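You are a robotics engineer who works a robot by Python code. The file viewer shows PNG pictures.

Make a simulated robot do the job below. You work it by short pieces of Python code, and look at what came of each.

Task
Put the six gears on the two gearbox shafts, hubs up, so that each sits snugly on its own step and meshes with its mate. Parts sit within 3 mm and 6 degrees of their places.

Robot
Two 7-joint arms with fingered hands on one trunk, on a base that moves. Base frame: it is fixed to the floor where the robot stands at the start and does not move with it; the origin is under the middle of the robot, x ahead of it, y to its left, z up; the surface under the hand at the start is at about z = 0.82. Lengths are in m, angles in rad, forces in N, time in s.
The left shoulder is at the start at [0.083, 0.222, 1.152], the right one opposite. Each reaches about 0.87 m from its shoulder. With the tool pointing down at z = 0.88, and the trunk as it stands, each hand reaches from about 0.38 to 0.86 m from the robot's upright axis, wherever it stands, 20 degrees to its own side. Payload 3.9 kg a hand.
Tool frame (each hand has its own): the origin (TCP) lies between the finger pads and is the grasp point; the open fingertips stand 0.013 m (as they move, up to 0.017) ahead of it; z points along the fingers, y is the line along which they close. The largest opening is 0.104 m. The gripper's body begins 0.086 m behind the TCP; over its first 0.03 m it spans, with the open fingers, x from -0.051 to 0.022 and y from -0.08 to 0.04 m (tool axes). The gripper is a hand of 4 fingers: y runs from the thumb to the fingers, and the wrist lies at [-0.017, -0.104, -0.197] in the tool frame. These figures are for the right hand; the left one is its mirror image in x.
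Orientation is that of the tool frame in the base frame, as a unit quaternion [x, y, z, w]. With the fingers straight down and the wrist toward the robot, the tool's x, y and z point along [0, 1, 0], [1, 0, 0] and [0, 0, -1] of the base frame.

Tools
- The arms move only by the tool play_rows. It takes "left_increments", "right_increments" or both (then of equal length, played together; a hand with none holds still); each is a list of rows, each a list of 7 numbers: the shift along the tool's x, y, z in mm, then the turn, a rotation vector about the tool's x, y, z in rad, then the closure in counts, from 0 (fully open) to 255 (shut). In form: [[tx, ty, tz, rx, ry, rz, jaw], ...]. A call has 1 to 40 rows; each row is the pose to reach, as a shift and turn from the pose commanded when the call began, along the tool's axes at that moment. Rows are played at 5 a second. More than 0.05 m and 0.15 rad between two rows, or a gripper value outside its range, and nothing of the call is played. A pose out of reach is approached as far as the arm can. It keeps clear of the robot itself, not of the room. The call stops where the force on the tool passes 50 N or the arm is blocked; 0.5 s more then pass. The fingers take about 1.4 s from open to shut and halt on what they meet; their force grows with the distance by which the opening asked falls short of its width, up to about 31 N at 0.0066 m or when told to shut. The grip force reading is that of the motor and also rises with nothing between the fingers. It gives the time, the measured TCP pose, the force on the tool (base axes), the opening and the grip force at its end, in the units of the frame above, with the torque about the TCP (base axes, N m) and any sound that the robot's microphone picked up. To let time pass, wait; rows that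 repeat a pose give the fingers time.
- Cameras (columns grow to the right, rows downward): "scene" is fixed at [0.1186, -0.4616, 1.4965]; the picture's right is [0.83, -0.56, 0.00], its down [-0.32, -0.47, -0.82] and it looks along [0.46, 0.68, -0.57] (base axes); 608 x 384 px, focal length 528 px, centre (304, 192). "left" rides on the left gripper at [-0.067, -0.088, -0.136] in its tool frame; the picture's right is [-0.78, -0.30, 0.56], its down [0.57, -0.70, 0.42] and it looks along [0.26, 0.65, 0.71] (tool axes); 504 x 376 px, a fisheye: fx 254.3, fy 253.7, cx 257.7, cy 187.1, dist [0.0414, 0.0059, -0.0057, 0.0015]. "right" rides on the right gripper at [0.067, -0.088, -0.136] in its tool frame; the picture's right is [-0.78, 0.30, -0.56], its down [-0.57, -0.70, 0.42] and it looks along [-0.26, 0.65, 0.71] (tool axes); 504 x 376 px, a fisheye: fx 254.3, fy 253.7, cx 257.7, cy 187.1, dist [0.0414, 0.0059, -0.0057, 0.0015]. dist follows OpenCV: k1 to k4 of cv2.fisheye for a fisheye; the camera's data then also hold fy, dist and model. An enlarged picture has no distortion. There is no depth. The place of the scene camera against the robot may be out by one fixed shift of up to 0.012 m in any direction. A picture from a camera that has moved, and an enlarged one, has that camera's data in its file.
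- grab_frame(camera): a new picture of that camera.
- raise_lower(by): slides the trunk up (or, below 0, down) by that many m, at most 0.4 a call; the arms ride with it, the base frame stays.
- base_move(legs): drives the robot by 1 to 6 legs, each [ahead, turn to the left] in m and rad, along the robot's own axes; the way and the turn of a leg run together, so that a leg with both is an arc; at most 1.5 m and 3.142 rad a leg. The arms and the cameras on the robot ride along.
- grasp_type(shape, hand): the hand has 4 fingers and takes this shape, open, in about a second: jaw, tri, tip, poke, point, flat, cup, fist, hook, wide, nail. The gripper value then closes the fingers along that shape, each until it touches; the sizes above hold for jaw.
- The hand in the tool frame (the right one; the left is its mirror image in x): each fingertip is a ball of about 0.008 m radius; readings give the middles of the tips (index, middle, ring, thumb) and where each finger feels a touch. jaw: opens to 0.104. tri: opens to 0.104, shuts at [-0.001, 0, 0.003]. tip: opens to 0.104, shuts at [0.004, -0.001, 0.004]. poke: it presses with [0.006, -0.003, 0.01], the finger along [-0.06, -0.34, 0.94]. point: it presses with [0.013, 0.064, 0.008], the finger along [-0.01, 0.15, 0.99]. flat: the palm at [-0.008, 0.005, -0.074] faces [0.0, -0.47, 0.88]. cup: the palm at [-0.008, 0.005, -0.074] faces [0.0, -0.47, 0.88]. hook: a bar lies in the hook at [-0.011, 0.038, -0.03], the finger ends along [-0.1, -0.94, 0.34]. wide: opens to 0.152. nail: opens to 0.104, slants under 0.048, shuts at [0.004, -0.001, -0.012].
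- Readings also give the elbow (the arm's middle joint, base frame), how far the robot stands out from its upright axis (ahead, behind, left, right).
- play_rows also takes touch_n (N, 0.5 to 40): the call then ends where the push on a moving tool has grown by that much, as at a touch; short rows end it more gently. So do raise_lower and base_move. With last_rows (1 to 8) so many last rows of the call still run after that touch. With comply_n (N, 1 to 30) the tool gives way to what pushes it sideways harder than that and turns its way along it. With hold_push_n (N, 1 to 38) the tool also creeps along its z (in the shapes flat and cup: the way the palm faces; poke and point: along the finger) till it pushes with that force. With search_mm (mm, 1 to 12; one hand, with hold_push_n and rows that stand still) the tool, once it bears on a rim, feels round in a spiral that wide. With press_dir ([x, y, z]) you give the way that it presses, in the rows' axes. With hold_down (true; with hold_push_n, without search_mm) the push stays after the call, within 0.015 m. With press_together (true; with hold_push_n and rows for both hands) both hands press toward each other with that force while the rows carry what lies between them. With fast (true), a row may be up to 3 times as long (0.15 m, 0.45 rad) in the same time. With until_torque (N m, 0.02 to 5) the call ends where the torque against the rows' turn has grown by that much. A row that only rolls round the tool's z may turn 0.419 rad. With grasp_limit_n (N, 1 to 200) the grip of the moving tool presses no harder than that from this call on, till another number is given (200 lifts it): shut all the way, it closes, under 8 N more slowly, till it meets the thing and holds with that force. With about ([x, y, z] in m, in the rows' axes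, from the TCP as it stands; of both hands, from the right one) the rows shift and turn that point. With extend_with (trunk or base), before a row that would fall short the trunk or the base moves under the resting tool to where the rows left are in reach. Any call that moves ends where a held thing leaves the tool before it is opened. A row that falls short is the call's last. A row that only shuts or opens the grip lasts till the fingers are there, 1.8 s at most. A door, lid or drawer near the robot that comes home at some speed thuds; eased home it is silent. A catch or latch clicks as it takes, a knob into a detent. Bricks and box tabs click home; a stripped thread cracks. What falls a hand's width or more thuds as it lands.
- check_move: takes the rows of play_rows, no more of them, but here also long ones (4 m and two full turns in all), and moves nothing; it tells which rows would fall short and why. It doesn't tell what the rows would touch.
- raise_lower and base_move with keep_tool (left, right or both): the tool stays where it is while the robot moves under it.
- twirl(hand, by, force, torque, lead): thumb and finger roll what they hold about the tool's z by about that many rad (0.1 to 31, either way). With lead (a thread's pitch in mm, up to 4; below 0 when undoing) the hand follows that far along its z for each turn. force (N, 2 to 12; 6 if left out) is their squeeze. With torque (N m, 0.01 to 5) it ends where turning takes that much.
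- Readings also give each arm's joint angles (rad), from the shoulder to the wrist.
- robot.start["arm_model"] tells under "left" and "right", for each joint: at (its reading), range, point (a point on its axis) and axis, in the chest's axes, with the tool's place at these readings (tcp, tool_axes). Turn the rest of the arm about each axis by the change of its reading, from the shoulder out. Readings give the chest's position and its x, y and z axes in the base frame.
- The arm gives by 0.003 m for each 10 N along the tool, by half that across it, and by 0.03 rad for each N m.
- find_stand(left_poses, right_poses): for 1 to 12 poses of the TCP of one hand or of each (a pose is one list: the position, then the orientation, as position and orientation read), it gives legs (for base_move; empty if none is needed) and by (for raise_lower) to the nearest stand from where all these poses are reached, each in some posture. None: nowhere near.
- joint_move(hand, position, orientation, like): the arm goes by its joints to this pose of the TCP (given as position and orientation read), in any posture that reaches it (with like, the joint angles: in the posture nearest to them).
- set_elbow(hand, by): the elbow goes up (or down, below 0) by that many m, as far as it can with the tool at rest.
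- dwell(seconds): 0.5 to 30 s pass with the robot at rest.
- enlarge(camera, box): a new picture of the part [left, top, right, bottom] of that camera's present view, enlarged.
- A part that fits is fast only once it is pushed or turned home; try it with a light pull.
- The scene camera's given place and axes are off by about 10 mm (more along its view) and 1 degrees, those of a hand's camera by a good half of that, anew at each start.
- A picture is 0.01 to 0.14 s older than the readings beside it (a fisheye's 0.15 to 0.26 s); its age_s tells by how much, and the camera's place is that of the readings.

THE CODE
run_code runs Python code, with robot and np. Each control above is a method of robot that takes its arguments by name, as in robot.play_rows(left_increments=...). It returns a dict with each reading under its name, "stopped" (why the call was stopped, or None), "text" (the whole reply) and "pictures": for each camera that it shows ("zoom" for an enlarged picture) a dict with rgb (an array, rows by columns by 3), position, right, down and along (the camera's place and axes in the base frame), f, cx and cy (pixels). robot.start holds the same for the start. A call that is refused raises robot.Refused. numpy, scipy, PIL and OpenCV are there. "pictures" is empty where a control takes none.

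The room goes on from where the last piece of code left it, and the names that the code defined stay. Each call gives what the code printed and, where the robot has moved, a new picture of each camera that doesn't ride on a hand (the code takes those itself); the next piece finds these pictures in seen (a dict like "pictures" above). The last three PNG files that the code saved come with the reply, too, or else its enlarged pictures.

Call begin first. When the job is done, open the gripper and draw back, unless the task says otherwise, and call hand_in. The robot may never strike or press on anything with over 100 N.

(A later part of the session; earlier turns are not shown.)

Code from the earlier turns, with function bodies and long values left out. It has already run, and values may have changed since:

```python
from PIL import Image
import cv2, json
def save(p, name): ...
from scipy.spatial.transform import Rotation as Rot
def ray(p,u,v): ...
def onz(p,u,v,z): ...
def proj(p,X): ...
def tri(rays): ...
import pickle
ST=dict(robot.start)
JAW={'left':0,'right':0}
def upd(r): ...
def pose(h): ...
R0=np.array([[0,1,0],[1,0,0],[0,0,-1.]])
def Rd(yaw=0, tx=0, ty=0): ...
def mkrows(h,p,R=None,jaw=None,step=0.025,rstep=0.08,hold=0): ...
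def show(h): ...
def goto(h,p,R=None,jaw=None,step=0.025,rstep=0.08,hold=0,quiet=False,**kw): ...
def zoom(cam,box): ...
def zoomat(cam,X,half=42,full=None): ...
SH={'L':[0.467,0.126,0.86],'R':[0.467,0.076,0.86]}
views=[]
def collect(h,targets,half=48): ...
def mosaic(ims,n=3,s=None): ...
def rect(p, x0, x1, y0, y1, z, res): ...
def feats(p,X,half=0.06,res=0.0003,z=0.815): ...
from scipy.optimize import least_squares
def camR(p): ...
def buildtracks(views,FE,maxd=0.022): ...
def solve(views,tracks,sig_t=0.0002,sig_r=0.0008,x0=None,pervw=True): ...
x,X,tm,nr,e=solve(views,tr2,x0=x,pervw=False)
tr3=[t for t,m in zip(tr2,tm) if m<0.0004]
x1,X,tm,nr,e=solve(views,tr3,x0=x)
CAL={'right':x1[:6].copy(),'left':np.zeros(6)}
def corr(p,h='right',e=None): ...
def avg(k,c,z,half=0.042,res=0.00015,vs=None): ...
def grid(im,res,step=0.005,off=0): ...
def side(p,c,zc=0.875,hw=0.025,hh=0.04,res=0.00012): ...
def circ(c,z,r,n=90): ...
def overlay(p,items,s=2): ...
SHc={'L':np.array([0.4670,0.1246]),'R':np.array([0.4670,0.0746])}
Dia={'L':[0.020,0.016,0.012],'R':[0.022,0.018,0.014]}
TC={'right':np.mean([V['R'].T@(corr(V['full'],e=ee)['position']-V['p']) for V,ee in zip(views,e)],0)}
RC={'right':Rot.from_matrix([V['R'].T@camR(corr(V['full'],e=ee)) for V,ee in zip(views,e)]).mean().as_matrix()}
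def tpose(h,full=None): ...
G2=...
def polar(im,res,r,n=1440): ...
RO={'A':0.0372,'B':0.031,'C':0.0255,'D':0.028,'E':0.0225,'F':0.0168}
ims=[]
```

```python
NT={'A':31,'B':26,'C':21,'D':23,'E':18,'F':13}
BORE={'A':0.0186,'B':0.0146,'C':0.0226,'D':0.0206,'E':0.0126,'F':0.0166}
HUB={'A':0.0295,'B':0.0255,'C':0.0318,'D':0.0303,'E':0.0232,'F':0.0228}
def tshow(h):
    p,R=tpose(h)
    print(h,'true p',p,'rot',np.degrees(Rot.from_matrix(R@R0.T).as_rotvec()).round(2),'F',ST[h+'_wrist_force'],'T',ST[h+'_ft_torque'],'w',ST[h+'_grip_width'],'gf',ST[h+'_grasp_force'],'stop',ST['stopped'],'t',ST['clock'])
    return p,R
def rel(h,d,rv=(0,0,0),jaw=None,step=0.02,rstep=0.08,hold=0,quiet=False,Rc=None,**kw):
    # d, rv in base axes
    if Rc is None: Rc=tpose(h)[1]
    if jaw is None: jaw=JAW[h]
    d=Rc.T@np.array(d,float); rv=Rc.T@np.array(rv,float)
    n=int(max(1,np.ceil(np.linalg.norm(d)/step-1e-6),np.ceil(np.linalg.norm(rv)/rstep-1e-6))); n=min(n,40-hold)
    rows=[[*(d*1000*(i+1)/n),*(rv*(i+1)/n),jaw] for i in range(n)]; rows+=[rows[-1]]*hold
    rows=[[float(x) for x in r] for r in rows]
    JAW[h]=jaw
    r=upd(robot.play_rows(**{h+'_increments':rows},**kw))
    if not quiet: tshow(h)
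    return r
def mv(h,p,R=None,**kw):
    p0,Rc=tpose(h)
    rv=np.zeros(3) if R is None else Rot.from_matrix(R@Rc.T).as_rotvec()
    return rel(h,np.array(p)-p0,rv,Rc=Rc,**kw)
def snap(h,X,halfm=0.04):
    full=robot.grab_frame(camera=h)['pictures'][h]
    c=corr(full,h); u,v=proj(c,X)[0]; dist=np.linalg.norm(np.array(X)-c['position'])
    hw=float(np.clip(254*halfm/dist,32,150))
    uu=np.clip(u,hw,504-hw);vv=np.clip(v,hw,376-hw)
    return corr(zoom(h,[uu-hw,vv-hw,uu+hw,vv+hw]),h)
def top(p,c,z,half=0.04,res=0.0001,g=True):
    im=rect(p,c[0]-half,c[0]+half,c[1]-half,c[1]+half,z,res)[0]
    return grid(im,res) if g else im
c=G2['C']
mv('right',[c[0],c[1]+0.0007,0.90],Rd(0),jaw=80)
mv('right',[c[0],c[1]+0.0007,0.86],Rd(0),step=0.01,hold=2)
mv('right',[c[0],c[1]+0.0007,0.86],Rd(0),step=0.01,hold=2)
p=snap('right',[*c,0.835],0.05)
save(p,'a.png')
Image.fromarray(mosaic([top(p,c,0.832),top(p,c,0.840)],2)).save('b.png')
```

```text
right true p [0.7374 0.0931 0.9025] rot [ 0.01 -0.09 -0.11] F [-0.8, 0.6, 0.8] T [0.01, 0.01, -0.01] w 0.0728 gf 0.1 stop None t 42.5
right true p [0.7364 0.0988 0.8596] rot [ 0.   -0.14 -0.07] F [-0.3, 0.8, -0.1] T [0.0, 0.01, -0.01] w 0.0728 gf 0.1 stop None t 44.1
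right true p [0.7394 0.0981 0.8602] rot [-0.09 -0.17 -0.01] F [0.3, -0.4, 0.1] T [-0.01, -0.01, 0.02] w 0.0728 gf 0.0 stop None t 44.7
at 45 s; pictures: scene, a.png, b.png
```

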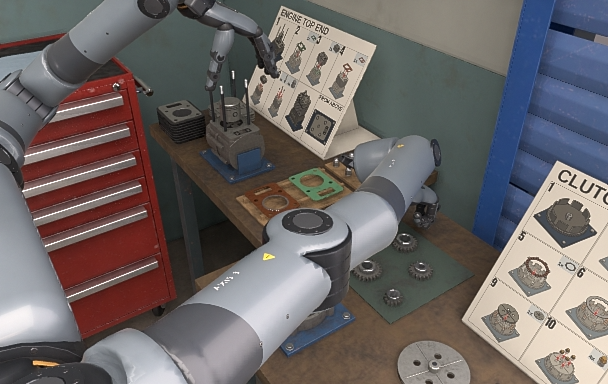

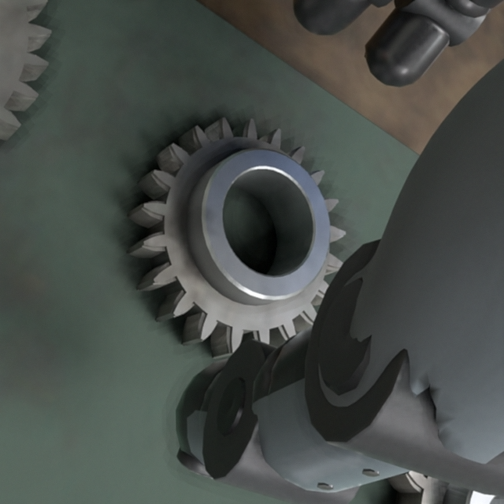

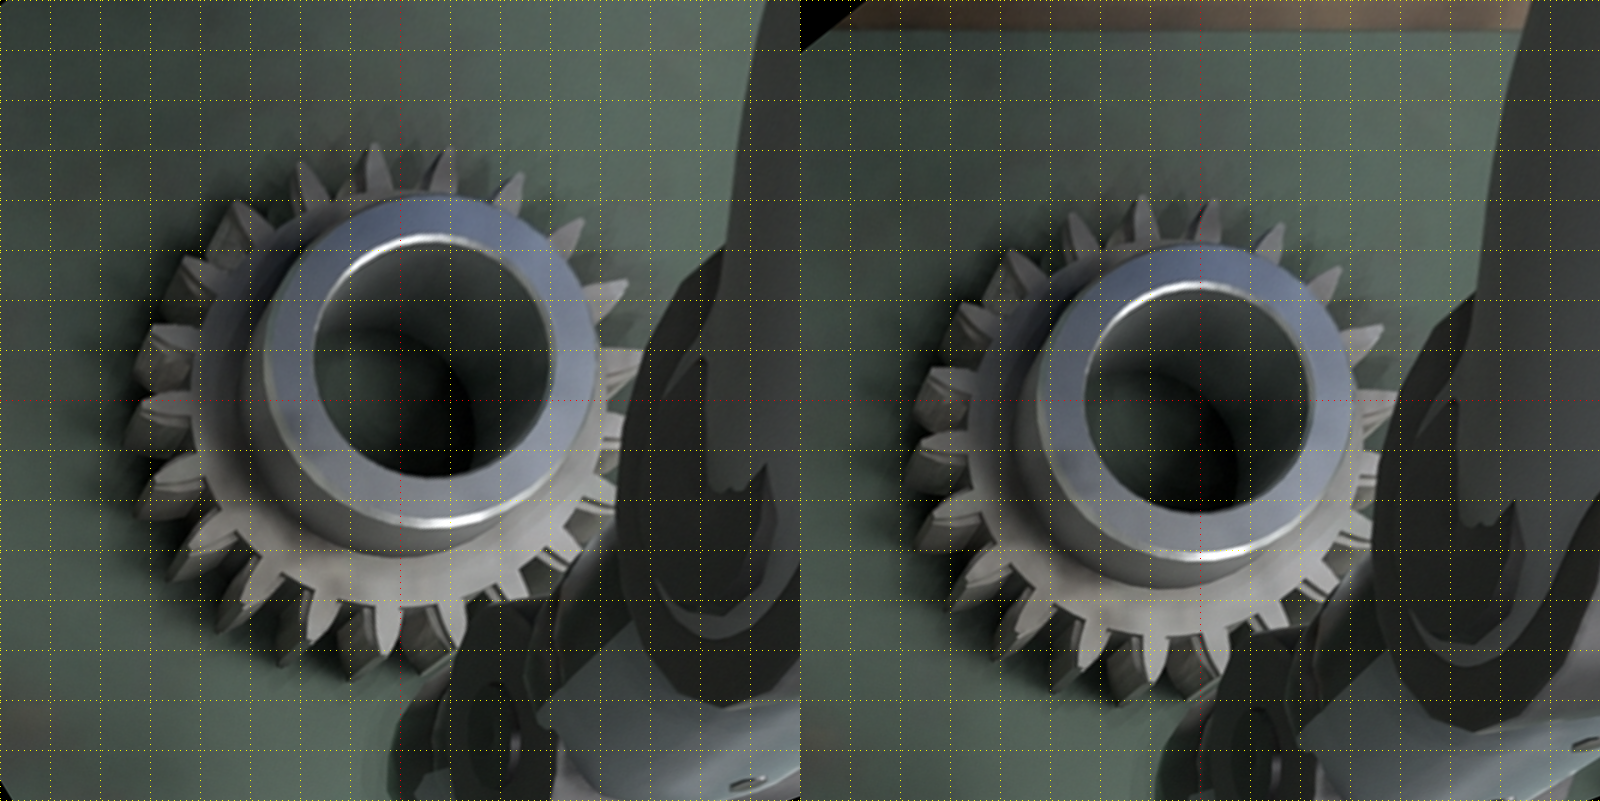

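```python
def test(h,ds,**kw):
    for d in ds:
        p0,R=tpose(h); q0=np.array(ST[h+'_position'])
        rel(h,np.array(d)/1000,quiet=True,Rc=R,**kw)
        p1,R1=tpose(h); q1=np.array(ST[h+'_position'])
        print(d,'cam',((p1-p0)*1000).round(2),'read',((q1-q0)*1000).round(1),'cam-read',((p1-q1)*1000).round(1),'rot',np.degrees(Rot.from_matrix(R1@R.T).as_rotvec()).round(2),ST['chest position'],ST[h+'_joint angles'])
test('right',[(0,0,0),(0,0,0),(-1,0,0),(-1,0,0),(-1,0,0),(1,0,0),(1,0,0),(0,-1,0),(0,-1,0),(0,1,0),(0,1,0),(0,0,-2),(0,0,-2),(0,0,2),(0,0,2)],hold=2)
```

```text
(0, 0, 0) cam [-0.07  0.09 -0.08] read [-0.1  0.1  0. ] cam-read [0.8 0.6 0.3] rot [-0.01 -0.    0.02] [-0.0011, 0.0007, 1.1458] [1.529, 0.002, -1.367, 0.253, -1.936, 0.894, -2.443]
(0, 0, 0) cam [ 0.  -0.1  0. ] read [ 0.  -0.1  0. ] cam-read [0.8 0.6 0.3] rot [0. 0. 0.] [-0.0011, 0.0007, 1.1458] [1.529, 0.002, -1.367, 0.253, -1.936, 0.894, -2.443]
(-1, 0, 0) cam [-1.21 -0.08 -0.15] read [-0.4 -0.4  0. ] cam-read [-0.   0.9  0.1] rot [-0.   -0.03  0.02] [-0.0011, 0.0007, 1.1458] [1.527, 0.01, -1.37, 0.271, -1.939, 0.895, -2.435]
(-1, 0, 0) cam [-1.41 -0.47  1.65] read [-1.4  0.9  0.5] cam-read [-0.  -0.5  1.3] rot [ 0.07  0.05 -0.09] [-0.0011, 0.0007, 1.1458] [1.527, 0.026, -1.377, 0.3, -1.943, 0.902, -2.416]
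(-1, 0, 0) cam [-0.68 -0.68 -1.72] read [-1.7 -1.7 -0.3] cam-read [ 1.   0.6 -0.1] rot [ 0.02 -0.07  0.05] [-0.0011, 0.0006, 1.1458] [1.527, 0.038, -1.384, 0.325, -1.946, 0.906, -2.402]
(1, 0, 0) cam [ 0.23  0.1  -0.24] read [ 0.2  0.1 -0.3] cam-read [ 1.   0.6 -0.1] rot [ 0.01  0.02 -0.02] [-0.0011, 0.0007, 1.1458] [1.525, 0.035, -1.382, 0.318, -1.944, 0.904, -2.405]
(1, 0, 0) cam [1.75 0.57 0.38] read [ 1.5  0.9 -0.7] cam-read [1.3 0.2 1. ] rot [-0.02  0.03  0.01] [-0.0011, 0.0006, 1.1458] [1.527, 0.016, -1.374, 0.281, -1.939, 0.899, -2.426]
(0, -1, 0) cam [-0.94 -1.52  0.93] read [ 1.  -0.7  0.8] cam-read [-0.7 -0.6  1.1] rot [-0.01 -0.01 -0.06] [-0.0011, 0.0005, 1.1458] [1.527, 0.028, -1.377, 0.302, -1.941, 0.901, -2.417]
(0, -1, 0) cam [ 0.54 -1.15  0.02] read [ 0.1 -1.3  0.4] cam-read [-0.2 -0.4  0.8] rot [ 0.06 -0.06  0.01] [-0.0011, 0.0006, 1.1458] [1.525, 0.031, -1.379, 0.304, -1.941, 0.901, -2.419]
(0, 1, 0) cam [ 0.41  2.37 -1.61] read [-0.3  0.6 -1.1] cam-read [0.5 1.4 0.3] rot [-0.03  0.1   0.04] [-0.0011, 0.0008, 1.1458] [1.525, 0.021, -1.375, 0.288, -1.939, 0.899, -2.424]
(0, 1, 0) cam [ 0.13 -0.28  0.11] read [ 0.2 -0.2  0.1] cam-read [0.4 1.3 0.3] rot [ 0.02 -0.02 -0.01] [-0.0011, 0.0006, 1.1458] [1.525, 0.021, -1.375, 0.288, -1.939, 0.899, -2.424]
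(0, 0, -2) cam [-0.35  0.39 -0.83] read [ 0.5  1.3 -0.9] cam-read [-0.4  0.4  0.3] rot [ 0.02  0.   -0.03] [-0.0011, 0.0007, 1.1458] [1.524, 0.017, -1.375, 0.283, -1.941, 0.895, -2.424]
(0, 0, -2) cam [-0.91 -1.27 -2.53] read [-1.1 -1.3 -2.3] cam-read [-0.2  0.4  0.1] rot [-0.09  0.02 -0.04] [-0.0011, 0.0006, 1.1458] [1.522, 0.007, -1.374, 0.267, -1.939, 0.89, -2.433]
(0, 0, 2) cam [1.01 2.35 1.75] read [0.1 1.3 2.6] cam-read [ 0.7  1.4 -0.8] rot [0.03 0.01 0.11] [-0.0011, 0.0006, 1.1458] [1.525, 0.009, -1.372, 0.267, -1.937, 0.894, -2.433]
(0, 0, 2) cam [ 0.44 -1.3   2.09] read [1.4 0.5 2. ] cam-read [-0.3 -0.4 -0.7] rot [ 0.02 -0.07 -0.03] [-0.0011, 0.0007, 1.1458] [1.529, 0.009, -1.372, 0.267, -1.936, 0.895, -2.435]
at 55 s; pictures: scene
```

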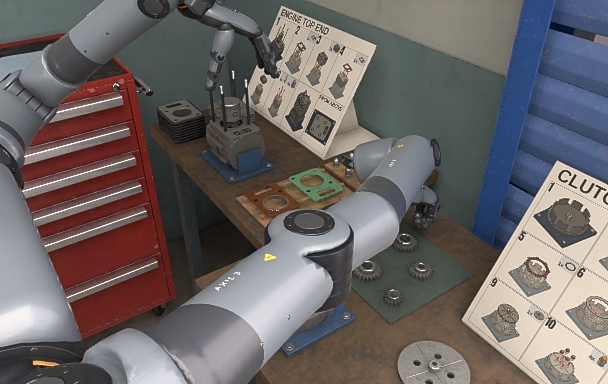

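```python
x1,X,tm,nr,e=solve(views,tr3,x0=x,sig_t=0.0007,sig_r=0.0007); print(x1[:6],np.median(nr)); print((e*1000).round(2))
for lo,hi in [(0.81,0.8225),(0.829,0.836),(0.836,0.847),(0.847,0.92)]:
    m=(X[:,2]>lo)&(X[:,2]<=hi); print(np.median(X[m],0))
def shift(a,b,mask=None):
    ga=cv2.cvtColor(a,cv2.COLOR_RGB2GRAY).astype(np.float32);gb=cv2.cvtColor(b,cv2.COLOR_RGB2GRAY).astype(np.float32)
    W=np.eye(2,3,dtype=np.float32); s,_=cv2.phaseCorrelate(ga,gb,cv2.createHanningWindow(ga.shape[::-1],cv2.CV_32F)); W[:,2]=s
    cc,W=cv2.findTransformECC(ga,gb,W,cv2.MOTION_AFFINE,(3,60,1e-5),mask,5)
    return W,cc
p0=snap('right',[*c,0.835],0.05); ref=top(p0,c,0.840,half=0.017,g=False)
prev=np.zeros(3)
for d in [(1,0,0),(-1,0,0),(-1,0,0),(0,1,0),(0,-1,0),(0,-1,0),(0,0.5,0),(0.5,0,0)]:
    rel('right',np.array(d)/1000,quiet=True,hold=2)
    p=snap('right',[*c,0.835],0.05); q=dict(p)
    for k in('position',): q[k]=p0[k]
    im=top(q,c,0.840,half=0.017,g=False); W,cc=shift(ref,im); m=W@[170,170,1]-170
    cur=np.array([m[1]*0.1,m[0]*0.1,(1-np.sqrt(np.linalg.det(W[:,:2])))*155])
    print(d,(cur-prev).round(2),round(cc,3)); prev=cur
```

```text
[ 0.0023 -0.0035  0.0062  0.0152 -0.0074  0.0075] 7.614034882329998e-05
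[[-0.78  0.42  0.05  0.26 -0.05  0.14]
 [-0.65 -0.14 -0.62 -0.23  0.14  0.13]
 [ 0.09 -1.27 -0.18 -0.36  0.05 -0.37]
 [-0.33  0.52 -0.54  0.11  0.11  1.38]
 [ 0.26  0.78  0.17  0.24 -0.07  0.11]
 [-0.53  0.51 -0.15 -0.14 -0.07  0.12]
 [ 0.63 -0.38  0.22  0.34  0.   -1.58]
 [-0.02  0.58 -0.36  0.17  0.05 -0.14]
 [ 0.1   0.37  0.47  0.19 -0.09  0.35]
 [ 0.59 -1.57  0.73 -0.5  -0.26 -0.5 ]
 [ 0.    0.1   0.16  0.22 -0.03  0.5 ]
 [ 0.64  0.09  0.04 -0.32  0.09  0.01]]
[0.5599 0.1427 0.8211]
[0.7023 0.1627 0.8324]
[0.4849 0.095  0.8445]
[0.4959 0.1323 0.8519]
(1, 0, 0) [ 1.1  -0.78  0.64] 0.998
(-1, 0, 0) [-1.24  0.4  -0.45] 0.999
(-1, 0, 0) [-0.25  0.5   0.2 ] 0.999
(0, 1, 0) [-1.08  0.02  0.34] 0.999
(0, -1, 0) [ 1.08 -1.03 -0.2 ] 0.999
(0, -1, 0) [-0.21 -1.22  0.52] 0.998
(0, 0.5, 0) [ 0.04  0.25 -0.31] 0.998
(0.5, 0, 0) [-0.01  0.27 -0.21] 0.998
at 61 s; pictures: scene, 286_zoom.png, 290_zoom.png, 294_zoom.png
```

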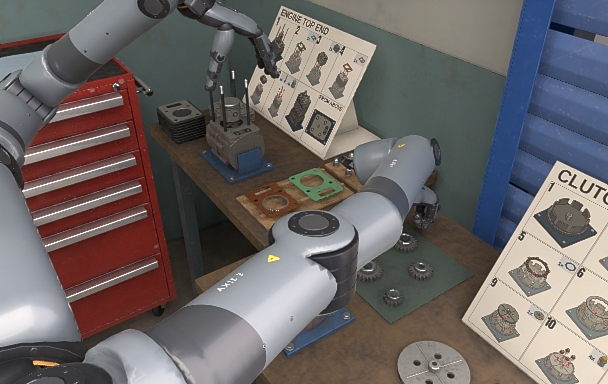

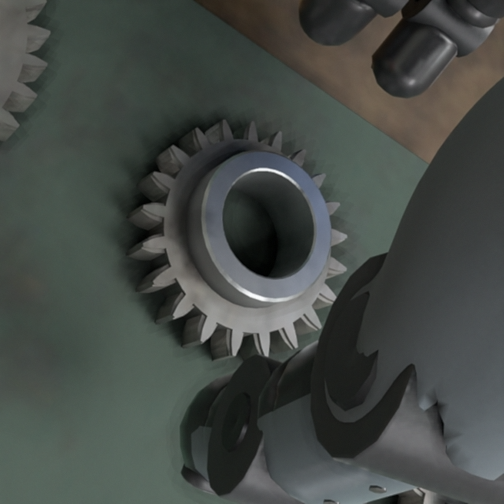

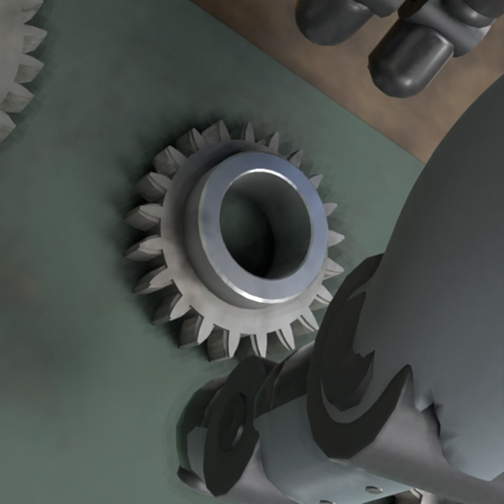

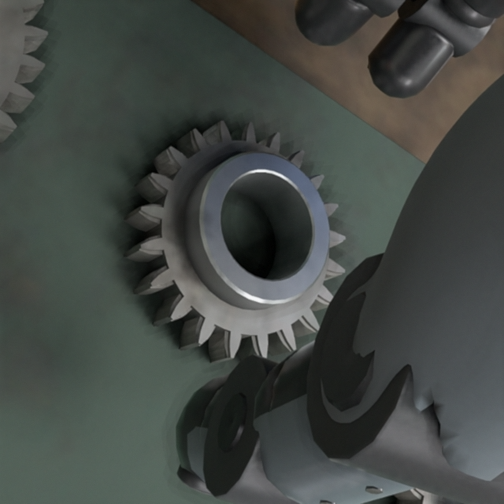

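```python
mv('right',[0.72,0.09,0.95],Rd(0))
mv('right',[0.50,-0.16,1.08],Rd(0))
T={**{k:[*G2[k],0.832] for k in G2},**SH,'m1':[0.56,0.05,0.815],'m2':[0.55,0.16,0.815],'b1':[0.43,0.17,0.82],'b2':[0.50,0.03,0.82]}
n0=len(views)
for p,R in [([0.50,0.19,1.02],Rd(0)),([0.60,0.18,0.98],Rd(0)),([0.66,0.13,0.97],Rd(0)),([0.60,0.12,0.98],Rd(-35)),([0.47,0.12,0.98],Rd(-35)),([0.45,0.17,0.98],Rd(0)),([0.47,0.18,0.99],Rd(30)),([0.62,0.18,0.99],Rd(30)),([0.60,0.16,0.99],Rd(0,0,20)),([0.48,0.16,0.99],Rd(0,0,20)),([0.45,0.16,0.99],Rd(-10,0,-20)),([0.58,0.16,0.99],Rd(-10,-15,-15))]:
    c=robot.check_move(left_increments=mkrows('left',p,R))
    if not c['text'].startswith('every row'): print(p,c['text']); continue
    goto('left',p,R); collect('left',T)
Image.fromarray(mosaic([V['full']['rgb'] for V in views[n0:]],4)).save('a.png')
```

```text
right true p [0.7206 0.09   0.9491] rot [0.21 0.05 0.38] F [0.1, -0.4, 0.5] T [-0.03, 0.0, 0.03] w 0.0728 gf 0.1 stop None t 62.4
right true p [ 0.5007 -0.1594  1.0834] rot [-0.18  0.02  0.02] F [0.6, 0.2, 0.8] T [-0.01, 0.0, -0.01] w 0.0728 gf 0.0 stop None t 66.6
left p [0.5004 0.1889 1.0212] err rot [-0.08 -0.08  0.  ] F [0.3, -0.3, 0.2] T [0.0, 0.02, -0.01] w 0.1037 gf 0.1 stop None t 68.6
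12 ['A', 'B', 'C', 'D', 'E', 'F', 'L', 'R', 'm1', 'm2', 'b1', 'b2']
left p [0.5982 0.1795 0.981 ] err rot [0.16 0.16 0.  ] F [-0.4, 0.0, 0.4] T [0.01, -0.03, -0.01] w 0.1037 gf 0.0 stop None t 70.7
13 ['A', 'B', 'C', 'D', 'E', 'F', 'L', 'm1', 'm2', 'b2']
left p [0.6617 0.1305 0.9693] err rot [0.16 0.16 0.  ] F [-0.3, -0.3, 0.2] T [0.01, 0.02, 0.01] w 0.1037 gf 0.0 stop None t 72.7
14 ['A', 'B', 'C', 'D', 'E', 'F', 'm1']
left p [0.5982 0.1184 0.9816] err rot [  0.08  -0.08 -35.08] F [0.3, -0.2, -0.4] T [0.0, 0.0, 0.01] w 0.1037 gf 0.2 stop None t 75.3
15 ['A', 'B', 'C', 'D', 'E', 'F', 'L', 'R', 'm1', 'm2', 'b2']
left p [0.4711 0.1211 0.979 ] err rot [  0.08  -0.25 -34.97] F [-0.4, -0.4, -0.5] T [-0.01, 0.02, -0.04] w 0.1037 gf 0.2 stop None t 77.7
16 ['A', 'B', 'C', 'D', 'E', 'F', 'L', 'R', 'm1', 'm2', 'b1', 'b2']
[0.45, 0.17, 0.98] left hand would fall short: row 8 (row 8: joint 4, 6 at its end (1 is at the shoulder); short by 0.007 m and 0.07 rad; another posture of the arm reaches the last pose; with extend_with the robot looks for a place from which the rows are in reach)
left fingertips at the last pose, as now bent (base frame): [[0.508, 0.158, 0.977], [0.509, 0.181, 0.976], [0.509, 0.205, 0.98], [0.389, 0.17, 0.979]]
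left p [0.4685 0.1803 0.9908] err rot [ 0.33 -0.16 29.84] F [0.1, 0.1, 0.7] T [0.0, 0.02, -0.01] w 0.1037 gf 0.1 stop None t 81.6
17 ['A', 'B', 'C', 'D', 'E', 'F', 'L', 'R', 'm1', 'm2', 'b1', 'b2']
left p [0.6207 0.1798 0.9883] err rot [ 0.33  0.   30.15] F [0.5, -0.8, -0.5] T [0.04, -0.02, 0.03] w 0.1037 gf 0.0 stop None t 84.1
18 ['A', 'B', 'C', 'D', 'E', 'm1', 'm2']
left p [0.5998 0.1605 0.9911] err rot [-0.08 20.28 -0.16] F [-0.1, -0.4, 0.0] T [0.0, 0.03, 0.01] w 0.1037 gf 0.2 stop None t 86.7
19 ['A', 'B', 'C', 'D', 'E', 'F', 'L', 'R', 'm1', 'm2', 'b1', 'b2']
left p [0.4805 0.1593 0.9889] err rot [-0.24 19.79  0.08] F [-0.2, 0.5, 0.1] T [0.0, 0.01, 0.02] w 0.1037 gf 0.1 stop None t 88.7
20 ['A', 'B', 'C', 'D', 'E', 'F', 'L', 'R', 'm1', 'm2', 'b1', 'b2']
[0.45, 0.16, 0.99] left hand would fall short: row 8, 9 (row 8: the arm would meet the robot's body; short by 0.004 m and 0.087 rad; the last pose is in reach with the trunk moved by -0.05 m; with extend_with the robot looks for a place from which the rows are in reach)
left fingertips at the last pose, as now bent (base frame): [[0.503, 0.139, 1.006], [0.508, 0.161, 1.007], [0.511, 0.185, 1.012], [0.394, 0.171, 0.969]]
left p [0.5794 0.1613 0.9895] err rot [-13.56 -16.33 -12.09] F [1.2, 0.3, -0.2] T [0.0, -0.01, -0.03] w 0.1037 gf 0.1 stop None t 91.6
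21 ['A', 'B', 'C', 'D', 'E', 'F', 'R', 'm1', 'm2', 'b2']
at 92 s; pictures: scene
```

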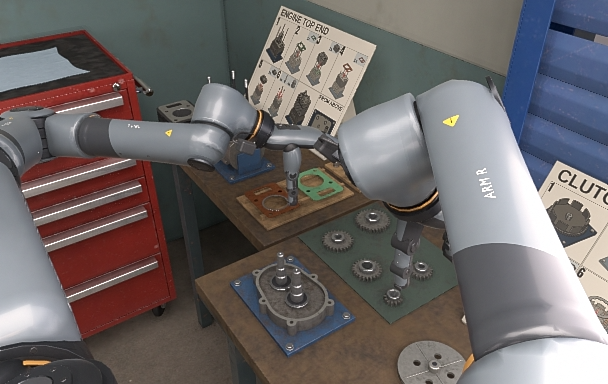

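```python
goto('left',[0.56,0.22,1.03],Rd(0))
pickle.dump(views,open('views.pkl','wb'))
CAL['right']=x1[:6].copy()
def feats2(V,k):
    p=V['z'][k]; q=corr(p,V['h']); f=feats(q,T[k],z=0.832)
    if f: f['p']=p
    return f
FE=[{k:feats2(V,k) for k in V['z']} for V in views]
tracksL=buildtracks(views[n0:],FE[n0:]); print(len(tracksL))
xl,Xl,tm,nr,el=solve(views[n0:],tracksL,pervw=False); print(xl,np.median(nr))
t2=[t for t,m in zip(tracksL,tm) if m<np.percentile(tm,50)]
xl,Xl,tm,nr,el=solve(views[n0:],t2,x0=xl,sig_t=0.0007,sig_r=0.0007); print(xl[:6],np.median(nr))
t3=[t for t,m in zip(t2,tm) if m<0.0004]
xl,Xl,tm,nr,el=solve(views[n0:],t3,x0=xl,sig_t=0.0007,sig_r=0.0007); print(len(t3),xl[:6],np.median(nr)); print((el*1000).round(2))
for lo,hi in [(0.81,0.8235),(0.829,0.836),(0.838,0.848),(0.848,0.92)]:
    m=(Xl[:,2]>lo)&(Xl[:,2]<=hi); print(m.sum(),np.median(Xl[m],0))
CAL['left']=xl[:6].copy()
for V,ee in zip(views,list(e)+list(el)):
    V['e']=ee; V['c']={k:corr(p,V['h'],ee) for k,p in V['z'].items()}
for h in('left','right'):
    TC[h]=np.mean([V['R'].T@(corr(V['full'],h,V['e'])['position']-V['p']) for V in views if V['h']==h],0)
    RC[h]=Rot.from_matrix([V['R'].T@camR(corr(V['full'],h,V['e'])) for V in views if V['h']==h]).mean().as_matrix()
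print(TC)
ims=[]
for vs in (range(n0),range(n0,len(views))):
    ims+=[grid(avg('C',G2['C'],0.8403,half=0.02,res=0.0001,vs=vs),0.0001),grid(avg('A',G2['A'],0.8403,half=0.02,res=0.0001,vs=vs),0.0001)]
    ims+=[grid(avg(k,SHc[k],0.9125,half=0.02,res=0.0001,vs=vs),0.0001) for k in 'LR']
Image.fromarray(mosaic(ims,4)).save('b.png')
```

```text
left p [0.5597 0.2198 1.0304] err rot [-0.08  0.24  0.16] F [0.3, 0.0, 0.4] T [0.01, 0.03, 0.0] w 0.1037 gf 0.0 stop None t 93.8
965
[-0.0015 -0.0018 -0.0102  0.0034 -0.0045  0.    ] 0.0006689493434505991
[-0.0006  0.     -0.0095  0.0071 -0.0045  0.0003] 7.40047800349215e-05
453 [-0.0006 -0.     -0.0096  0.0069 -0.0046  0.0002] 6.958012548688477e-05
[[ 0.5   0.15 -0.53 -0.89  1.24  0.13]
 [ 0.68 -0.35  0.21 -0.22 -0.07  0.69]
 [-0.07 -0.33  0.84  0.04 -0.19 -0.2 ]
 [-0.74  0.49 -0.04  0.69  0.37 -0.5 ]
 [ 0.92  0.54 -0.74 -0.01 -0.14  0.51]
 [-0.75  0.62 -0.59  1.23 -0.12  0.58]
 [-0.06  0.16 -0.19  0.07  0.16  0.21]
 [ 0.03 -1.45  0.71 -0.46  0.07 -0.59]
 [ 0.21  0.37 -0.16 -0.34 -0.71 -0.41]
 [-0.71 -0.19  0.5  -0.12 -0.37 -0.16]]
48 [0.5876 0.0961 0.8189]
215 [0.7125 0.1549 0.8302]
131 [0.4763 0.0939 0.8426]
35 [0.4954 0.0498 0.8501]
{'right': array([ 0.0662, -0.0813, -0.1354]), 'left': array([-0.0694, -0.0938, -0.1431])}
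at 94 s; pictures: scene, b.png
```

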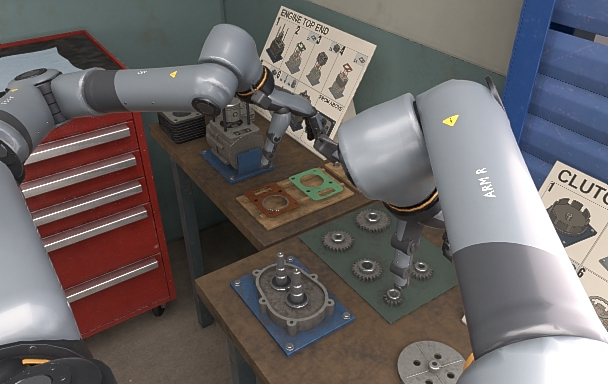

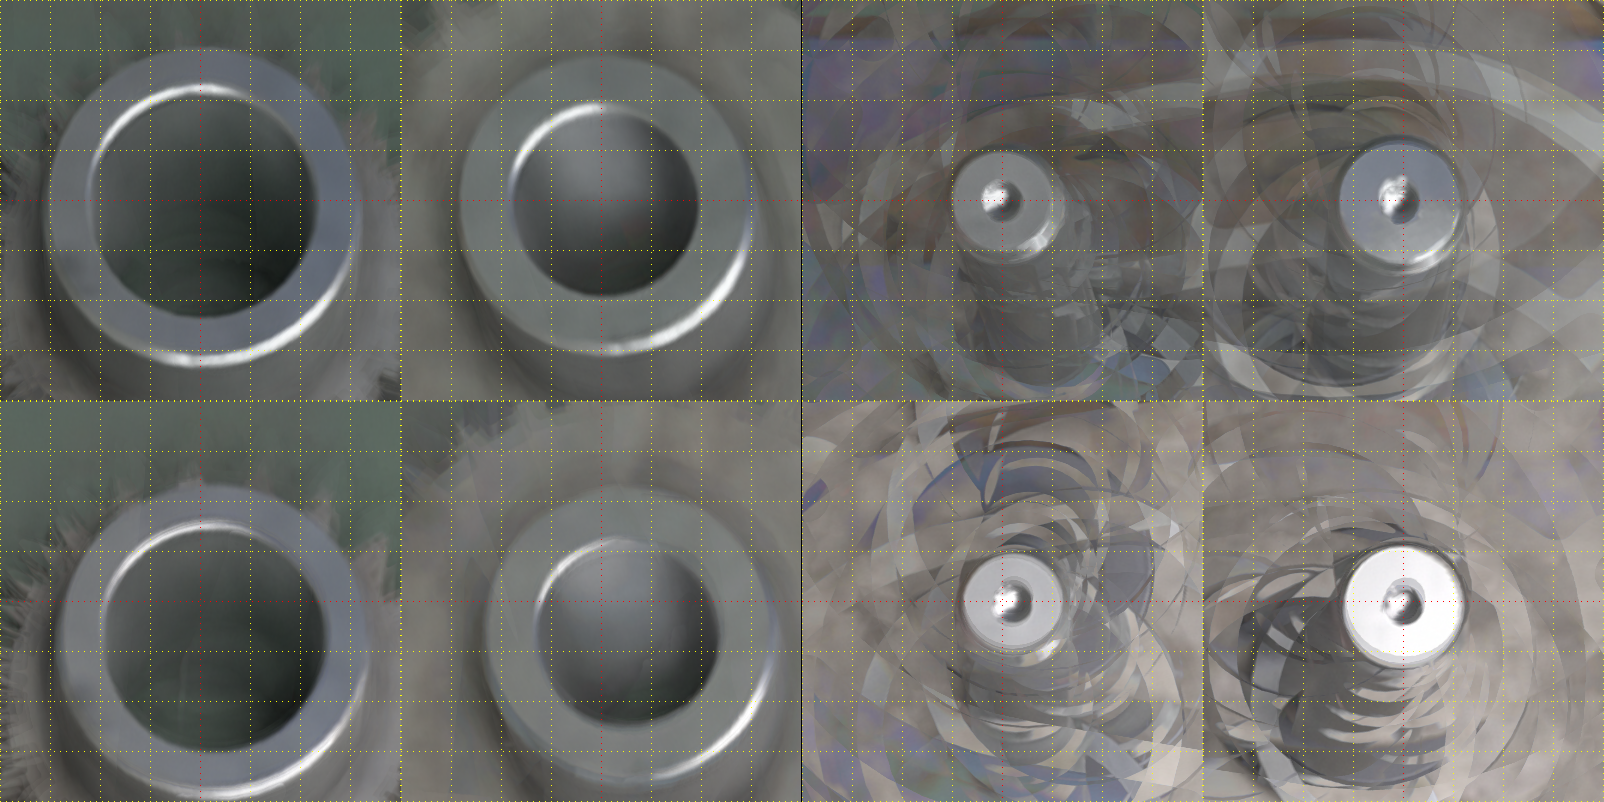

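```python
FE=[{k:(lambda f,p:(f.update(p=p),f)[1] if f else None)(feats(V['c'][k],T[k],z=0.835),V['z'][k]) for k in V['z']} for V in views]
tracksJ=buildtracks(views,FE,maxd=0.015); print(len(tracksJ))
hv=np.array([0 if V['h']=='right' else 1 for V in views])
def solveJ(tracks,x0,sig_t=0.0006,sig_r=0.0005):
    vi=np.array([o[0] for t in tracks for o in t]); ti=np.array([j for j,t in enumerate(tracks) for o in t])
    d=np.array([[o[1],o[2],1] for t in tracks for o in t]); d/=np.linalg.norm(d,axis=1)[:,None]
    Rs=np.array([camR(V['full']) for V in views]); Ps=np.array([V['full']['position'] for V in views]); n=len(views); nt=len(tracks)
    def geo(x):
        c=x[:12].reshape(2,6)[hv]; e=x[12:].reshape(n,6)
        Rv=Rot.from_rotvec(e[:,3:]).as_matrix()@Rs@Rot.from_rotvec(c[:,3:]).as_matrix(); Pv=Ps+np.einsum('nij,nj->ni',Rs,c[:,:3])+e[:,:3]
        D=np.einsum('nij,nj->ni',Rv[vi],d); O=Pv[vi]
        M=np.eye(3)[None]-D[:,:,None]*D[:,None,:]
        A=np.zeros((nt,3,3));b=np.zeros((nt,3)); np.add.at(A,ti,M); np.add.at(b,ti,np.einsum('nij,nj->ni',M,O))
        X=np.linalg.solve(A,b[...,None])[...,0]
        return X,np.einsum('nij,nj->ni',M,X[ti]-O),e
    def f(x):
        X,r,e=geo(x)
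        r=r/0.00025; nr=np.linalg.norm(r,axis=1,keepdims=True); r=r/np.sqrt(1+nr)
        return np.r_[r.ravel(),(e[:,:3]/sig_t).ravel(),(e[:,3:]/np.array([sig_r,sig_r,2*sig_r])).ravel(),x[:12]/np.tile([.005]*3+[.012]*3,2)]
    if x0 is None: pass
    s=least_squares(f,x0,x_scale=0.001,max_nfev=12)
    X,r,e=geo(s.x); nr=np.linalg.norm(r,axis=1); tm=np.zeros(nt); np.maximum.at(tm,ti,nr)
    return s.x,X,tm,nr,e
xj=np.r_[CAL['right'],CAL['left'],np.array([V['e'] for V in views]).ravel()]
xj,XJ,tm,nr,ej=solveJ(tracksJ,xj); print(xj[:12],np.median(nr))
tj=[t for t,m in zip(tracksJ,tm) if m<0.0004]
xj,XJ,tm,nr,ej=solveJ(tj,xj); print(len(tj),sum(len(set(hv[[o[0] for o in t]]))==2 for t in tj),xj[:12],np.median(nr)); print((ej*1000).round(1).tolist())
CAL['right']=xj[:6].copy();CAL['left']=xj[6:12].copy()
for V,ee in zip(views,ej):
    V['e']=ee; V['c']={k:corr(p,V['h'],ee) for k,p in V['z'].items()}
for h in('left','right'):
    TC[h]=np.mean([V['R'].T@(corr(V['full'],h,V['e'])['position']-V['p']) for V in views if V['h']==h],0)
    RC[h]=Rot.from_matrix([V['R'].T@camR(corr(V['full'],h,V['e'])) for V in views if V['h']==h]).mean().as_matrix()
print(TC)
for lo,hi in [(0.81,0.8235),(0.829,0.836),(0.841,0.848),(0.848,0.86)]:
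    m=(XJ[:,2]>lo)&(XJ[:,2]<=hi); print(m.sum(),np.median(XJ[m],0))
ims=[]
for vs in (range(n0),range(n0,len(views))):
    ims+=[grid(avg('C',G2['C'],0.8395,half=0.02,res=0.0001,vs=vs),0.0001),grid(avg('A',G2['A'],0.8395,half=0.02,res=0.0001,vs=vs),0.0001)]
    ims+=[grid(avg(k,SHc[k],0.912,half=0.02,res=0.0001,vs=vs),0.0001) for k in 'LR']
Image.fromarray(mosaic(ims,4)).save('b.png')
```

```text
2029
[ 0.0002 -0.0014  0.0116  0.0137 -0.0069  0.009   0.0008  0.001  -0.0065  0.0078 -0.0051 -0.0002] 0.0001048506596607005
1478 1369 [ 0.0018 -0.0027  0.0079  0.0138 -0.0069  0.009  -0.0014 -0.0002 -0.0105  0.008  -0.0052 -0.0004] 8.079343473419595e-05
[[-0.6, 0.5, -0.0, 0.6, -0.0, 0.2], [-1.0, -0.1, -0.6, -0.4, 0.2, 0.4], [-0.5, -1.7, -0.1, -0.7, 0.2, -0.5], [-0.7, 0.3, -0.5, 0.1, 0.1, 1.8], [0.5, 0.8, 0.3, 0.5, -0.1, 0.1], [-0.1, 0.8, -0.0, -0.1, 0.1, 0.0], [1.1, -0.2, 0.0, 0.5, 0.2, -1.9], [-0.4, 0.5, -0.7, 0.0, -0.0, -0.1], [0.2, 0.2, 0.4, 0.5, -0.1, 0.7], [1.2, -1.4, 0.3, -0.7, -1.0, -0.5], [0.1, 0.2, 0.2, 0.5, 0.2, 0.4], [0.2, -0.2, 0.2, -0.7, 0.2, -0.1], [0.6, 0.2, -0.6, -1.1, 1.3, 0.4], [0.8, -0.3, 0.3, -0.3, -0.0, 0.9], [-0.0, -0.2, 1.0, 0.1, -0.1, -0.1], [-0.8, 0.6, -0.0, 0.9, 0.2, -0.4], [0.9, 0.7, -0.9, -0.2, -0.5, 1.0], [-0.5, 0.7, -0.7, 0.9, -0.1, 1.0], [0.2, 0.1, -0.2, 0.2, 0.4, 0.5], [-0.6, -1.5, 0.9, -0.2, -0.1, -1.4], [-0.1, 0.5, -0.2, -0.5, -0.6, -0.3], [-0.3, -0.4, 0.7, -0.1, -0.3, -0.4]]
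{'right': array([ 0.0658, -0.0809, -0.1335]), 'left': array([-0.0691, -0.094 , -0.1443])}
155 [0.5728 0.0887 0.8206]
747 [0.7054 0.1524 0.8319]
400 [0.4691 0.0926 0.844 ]
74 [0.4946 0.1192 0.8514]
at 94 s; pictures: b.png
```

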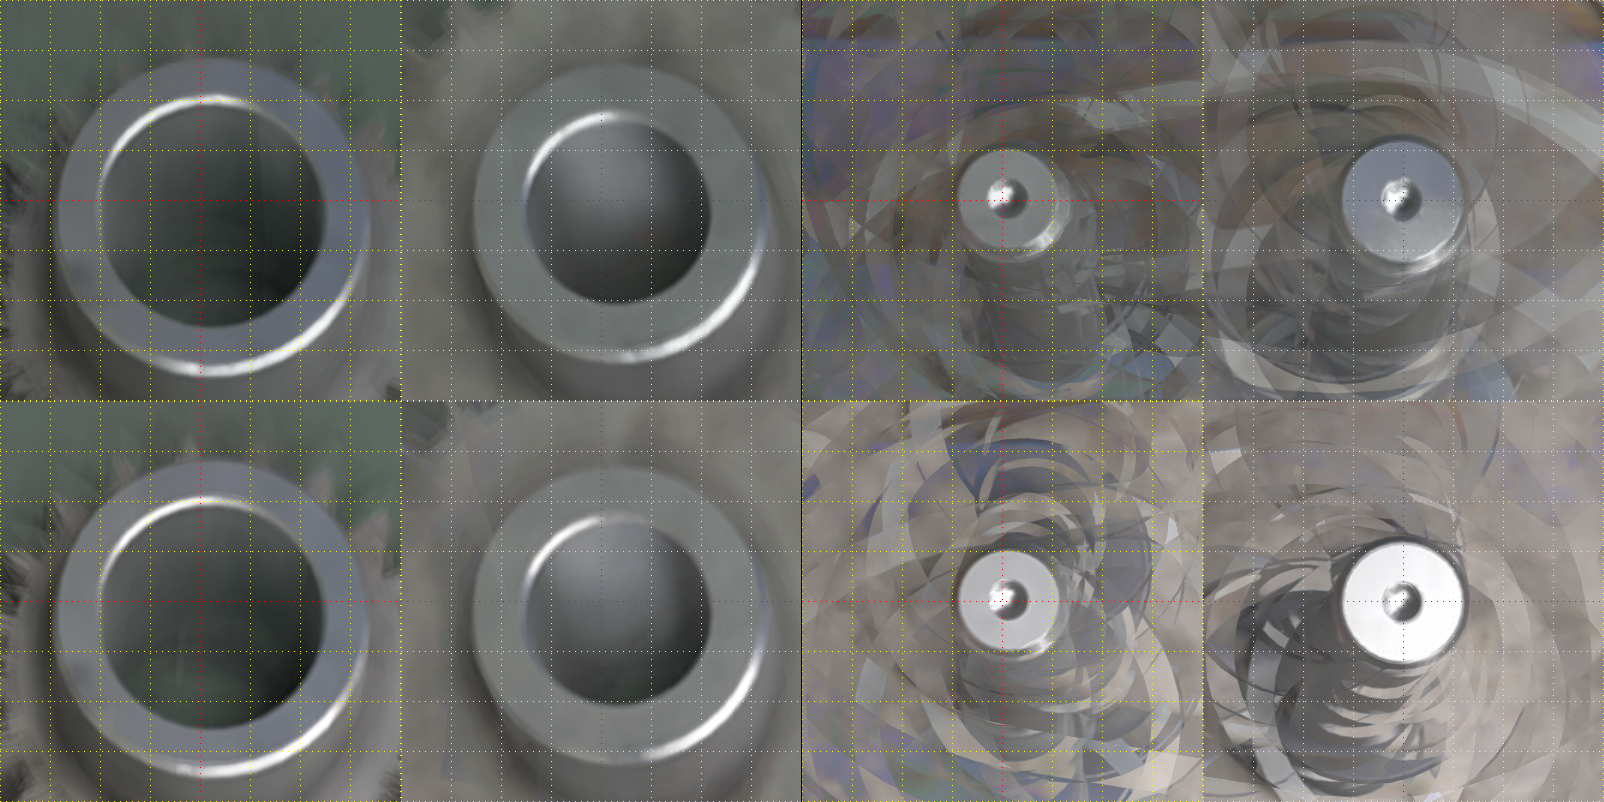

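```python
SHc={'L':np.array([0.4672,0.1240]),'R':np.array([0.4671,0.0746])}
G2={'A':[0.7311,0.1857],'B':[0.6308,0.1741],'C':[0.7359,0.0949],'D':[0.6246,0.0776],'E':[0.7051,0.0190],'F':[0.6156,-0.0038]}
ZD=0.8319; ZH=0.8399; MOD=0.00225
ims=[];ims2=[];PH={}
for k in G2:
    im=avg(k,G2[k],ZD,half=0.04,res=0.0001); N=NT[k]; rp=MOD*N/2
    P=polar(im,0.0001,np.linspace(rp-0.001,rp+0.001,6)).mean(2).mean(0); Ff=np.fft.rfft(P); ph=-np.angle(Ff[N])/N; PH[k]=ph
    acc=[]
    for t in range(N):
        a=ph+t*2*np.pi/N
        rr,tt=np.meshgrid(np.arange(rp+0.005,rp-0.005,-0.000025),np.arange(-0.005,0.005,0.000025),indexing='ij')
        x_=rr*np.cos(a)-tt*np.sin(a); y_=rr*np.sin(a)+tt*np.cos(a)
        acc.append(cv2.remap(im,(400-y_/0.0001).astype(np.float32),(400-x_/0.0001).astype(np.float32),cv2.INTER_LINEAR))
    ims.append(grid(np.clip(np.median(acc,0)*1.6,0,255).astype(np.uint8),0.000025,0.001))
    ims2.append(grid(avg(k,G2[k],ZH,half=0.02,res=0.0001),0.0001))
Image.fromarray(mosaic(ims,3)).save('a.png');Image.fromarray(mosaic(ims2,3)).save('b.png')
print({k:round(np.degrees(v),2) for k,v in PH.items()})
```

```text
{'A': np.float32(-0.85), 'B': np.float32(-5.02), 'C': np.float32(5.53), 'D': np.float32(-3.65), 'E': np.float32(2.87), 'F': np.float32(-3.01)}
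at 94 s; pictures: a.png, b.png
```

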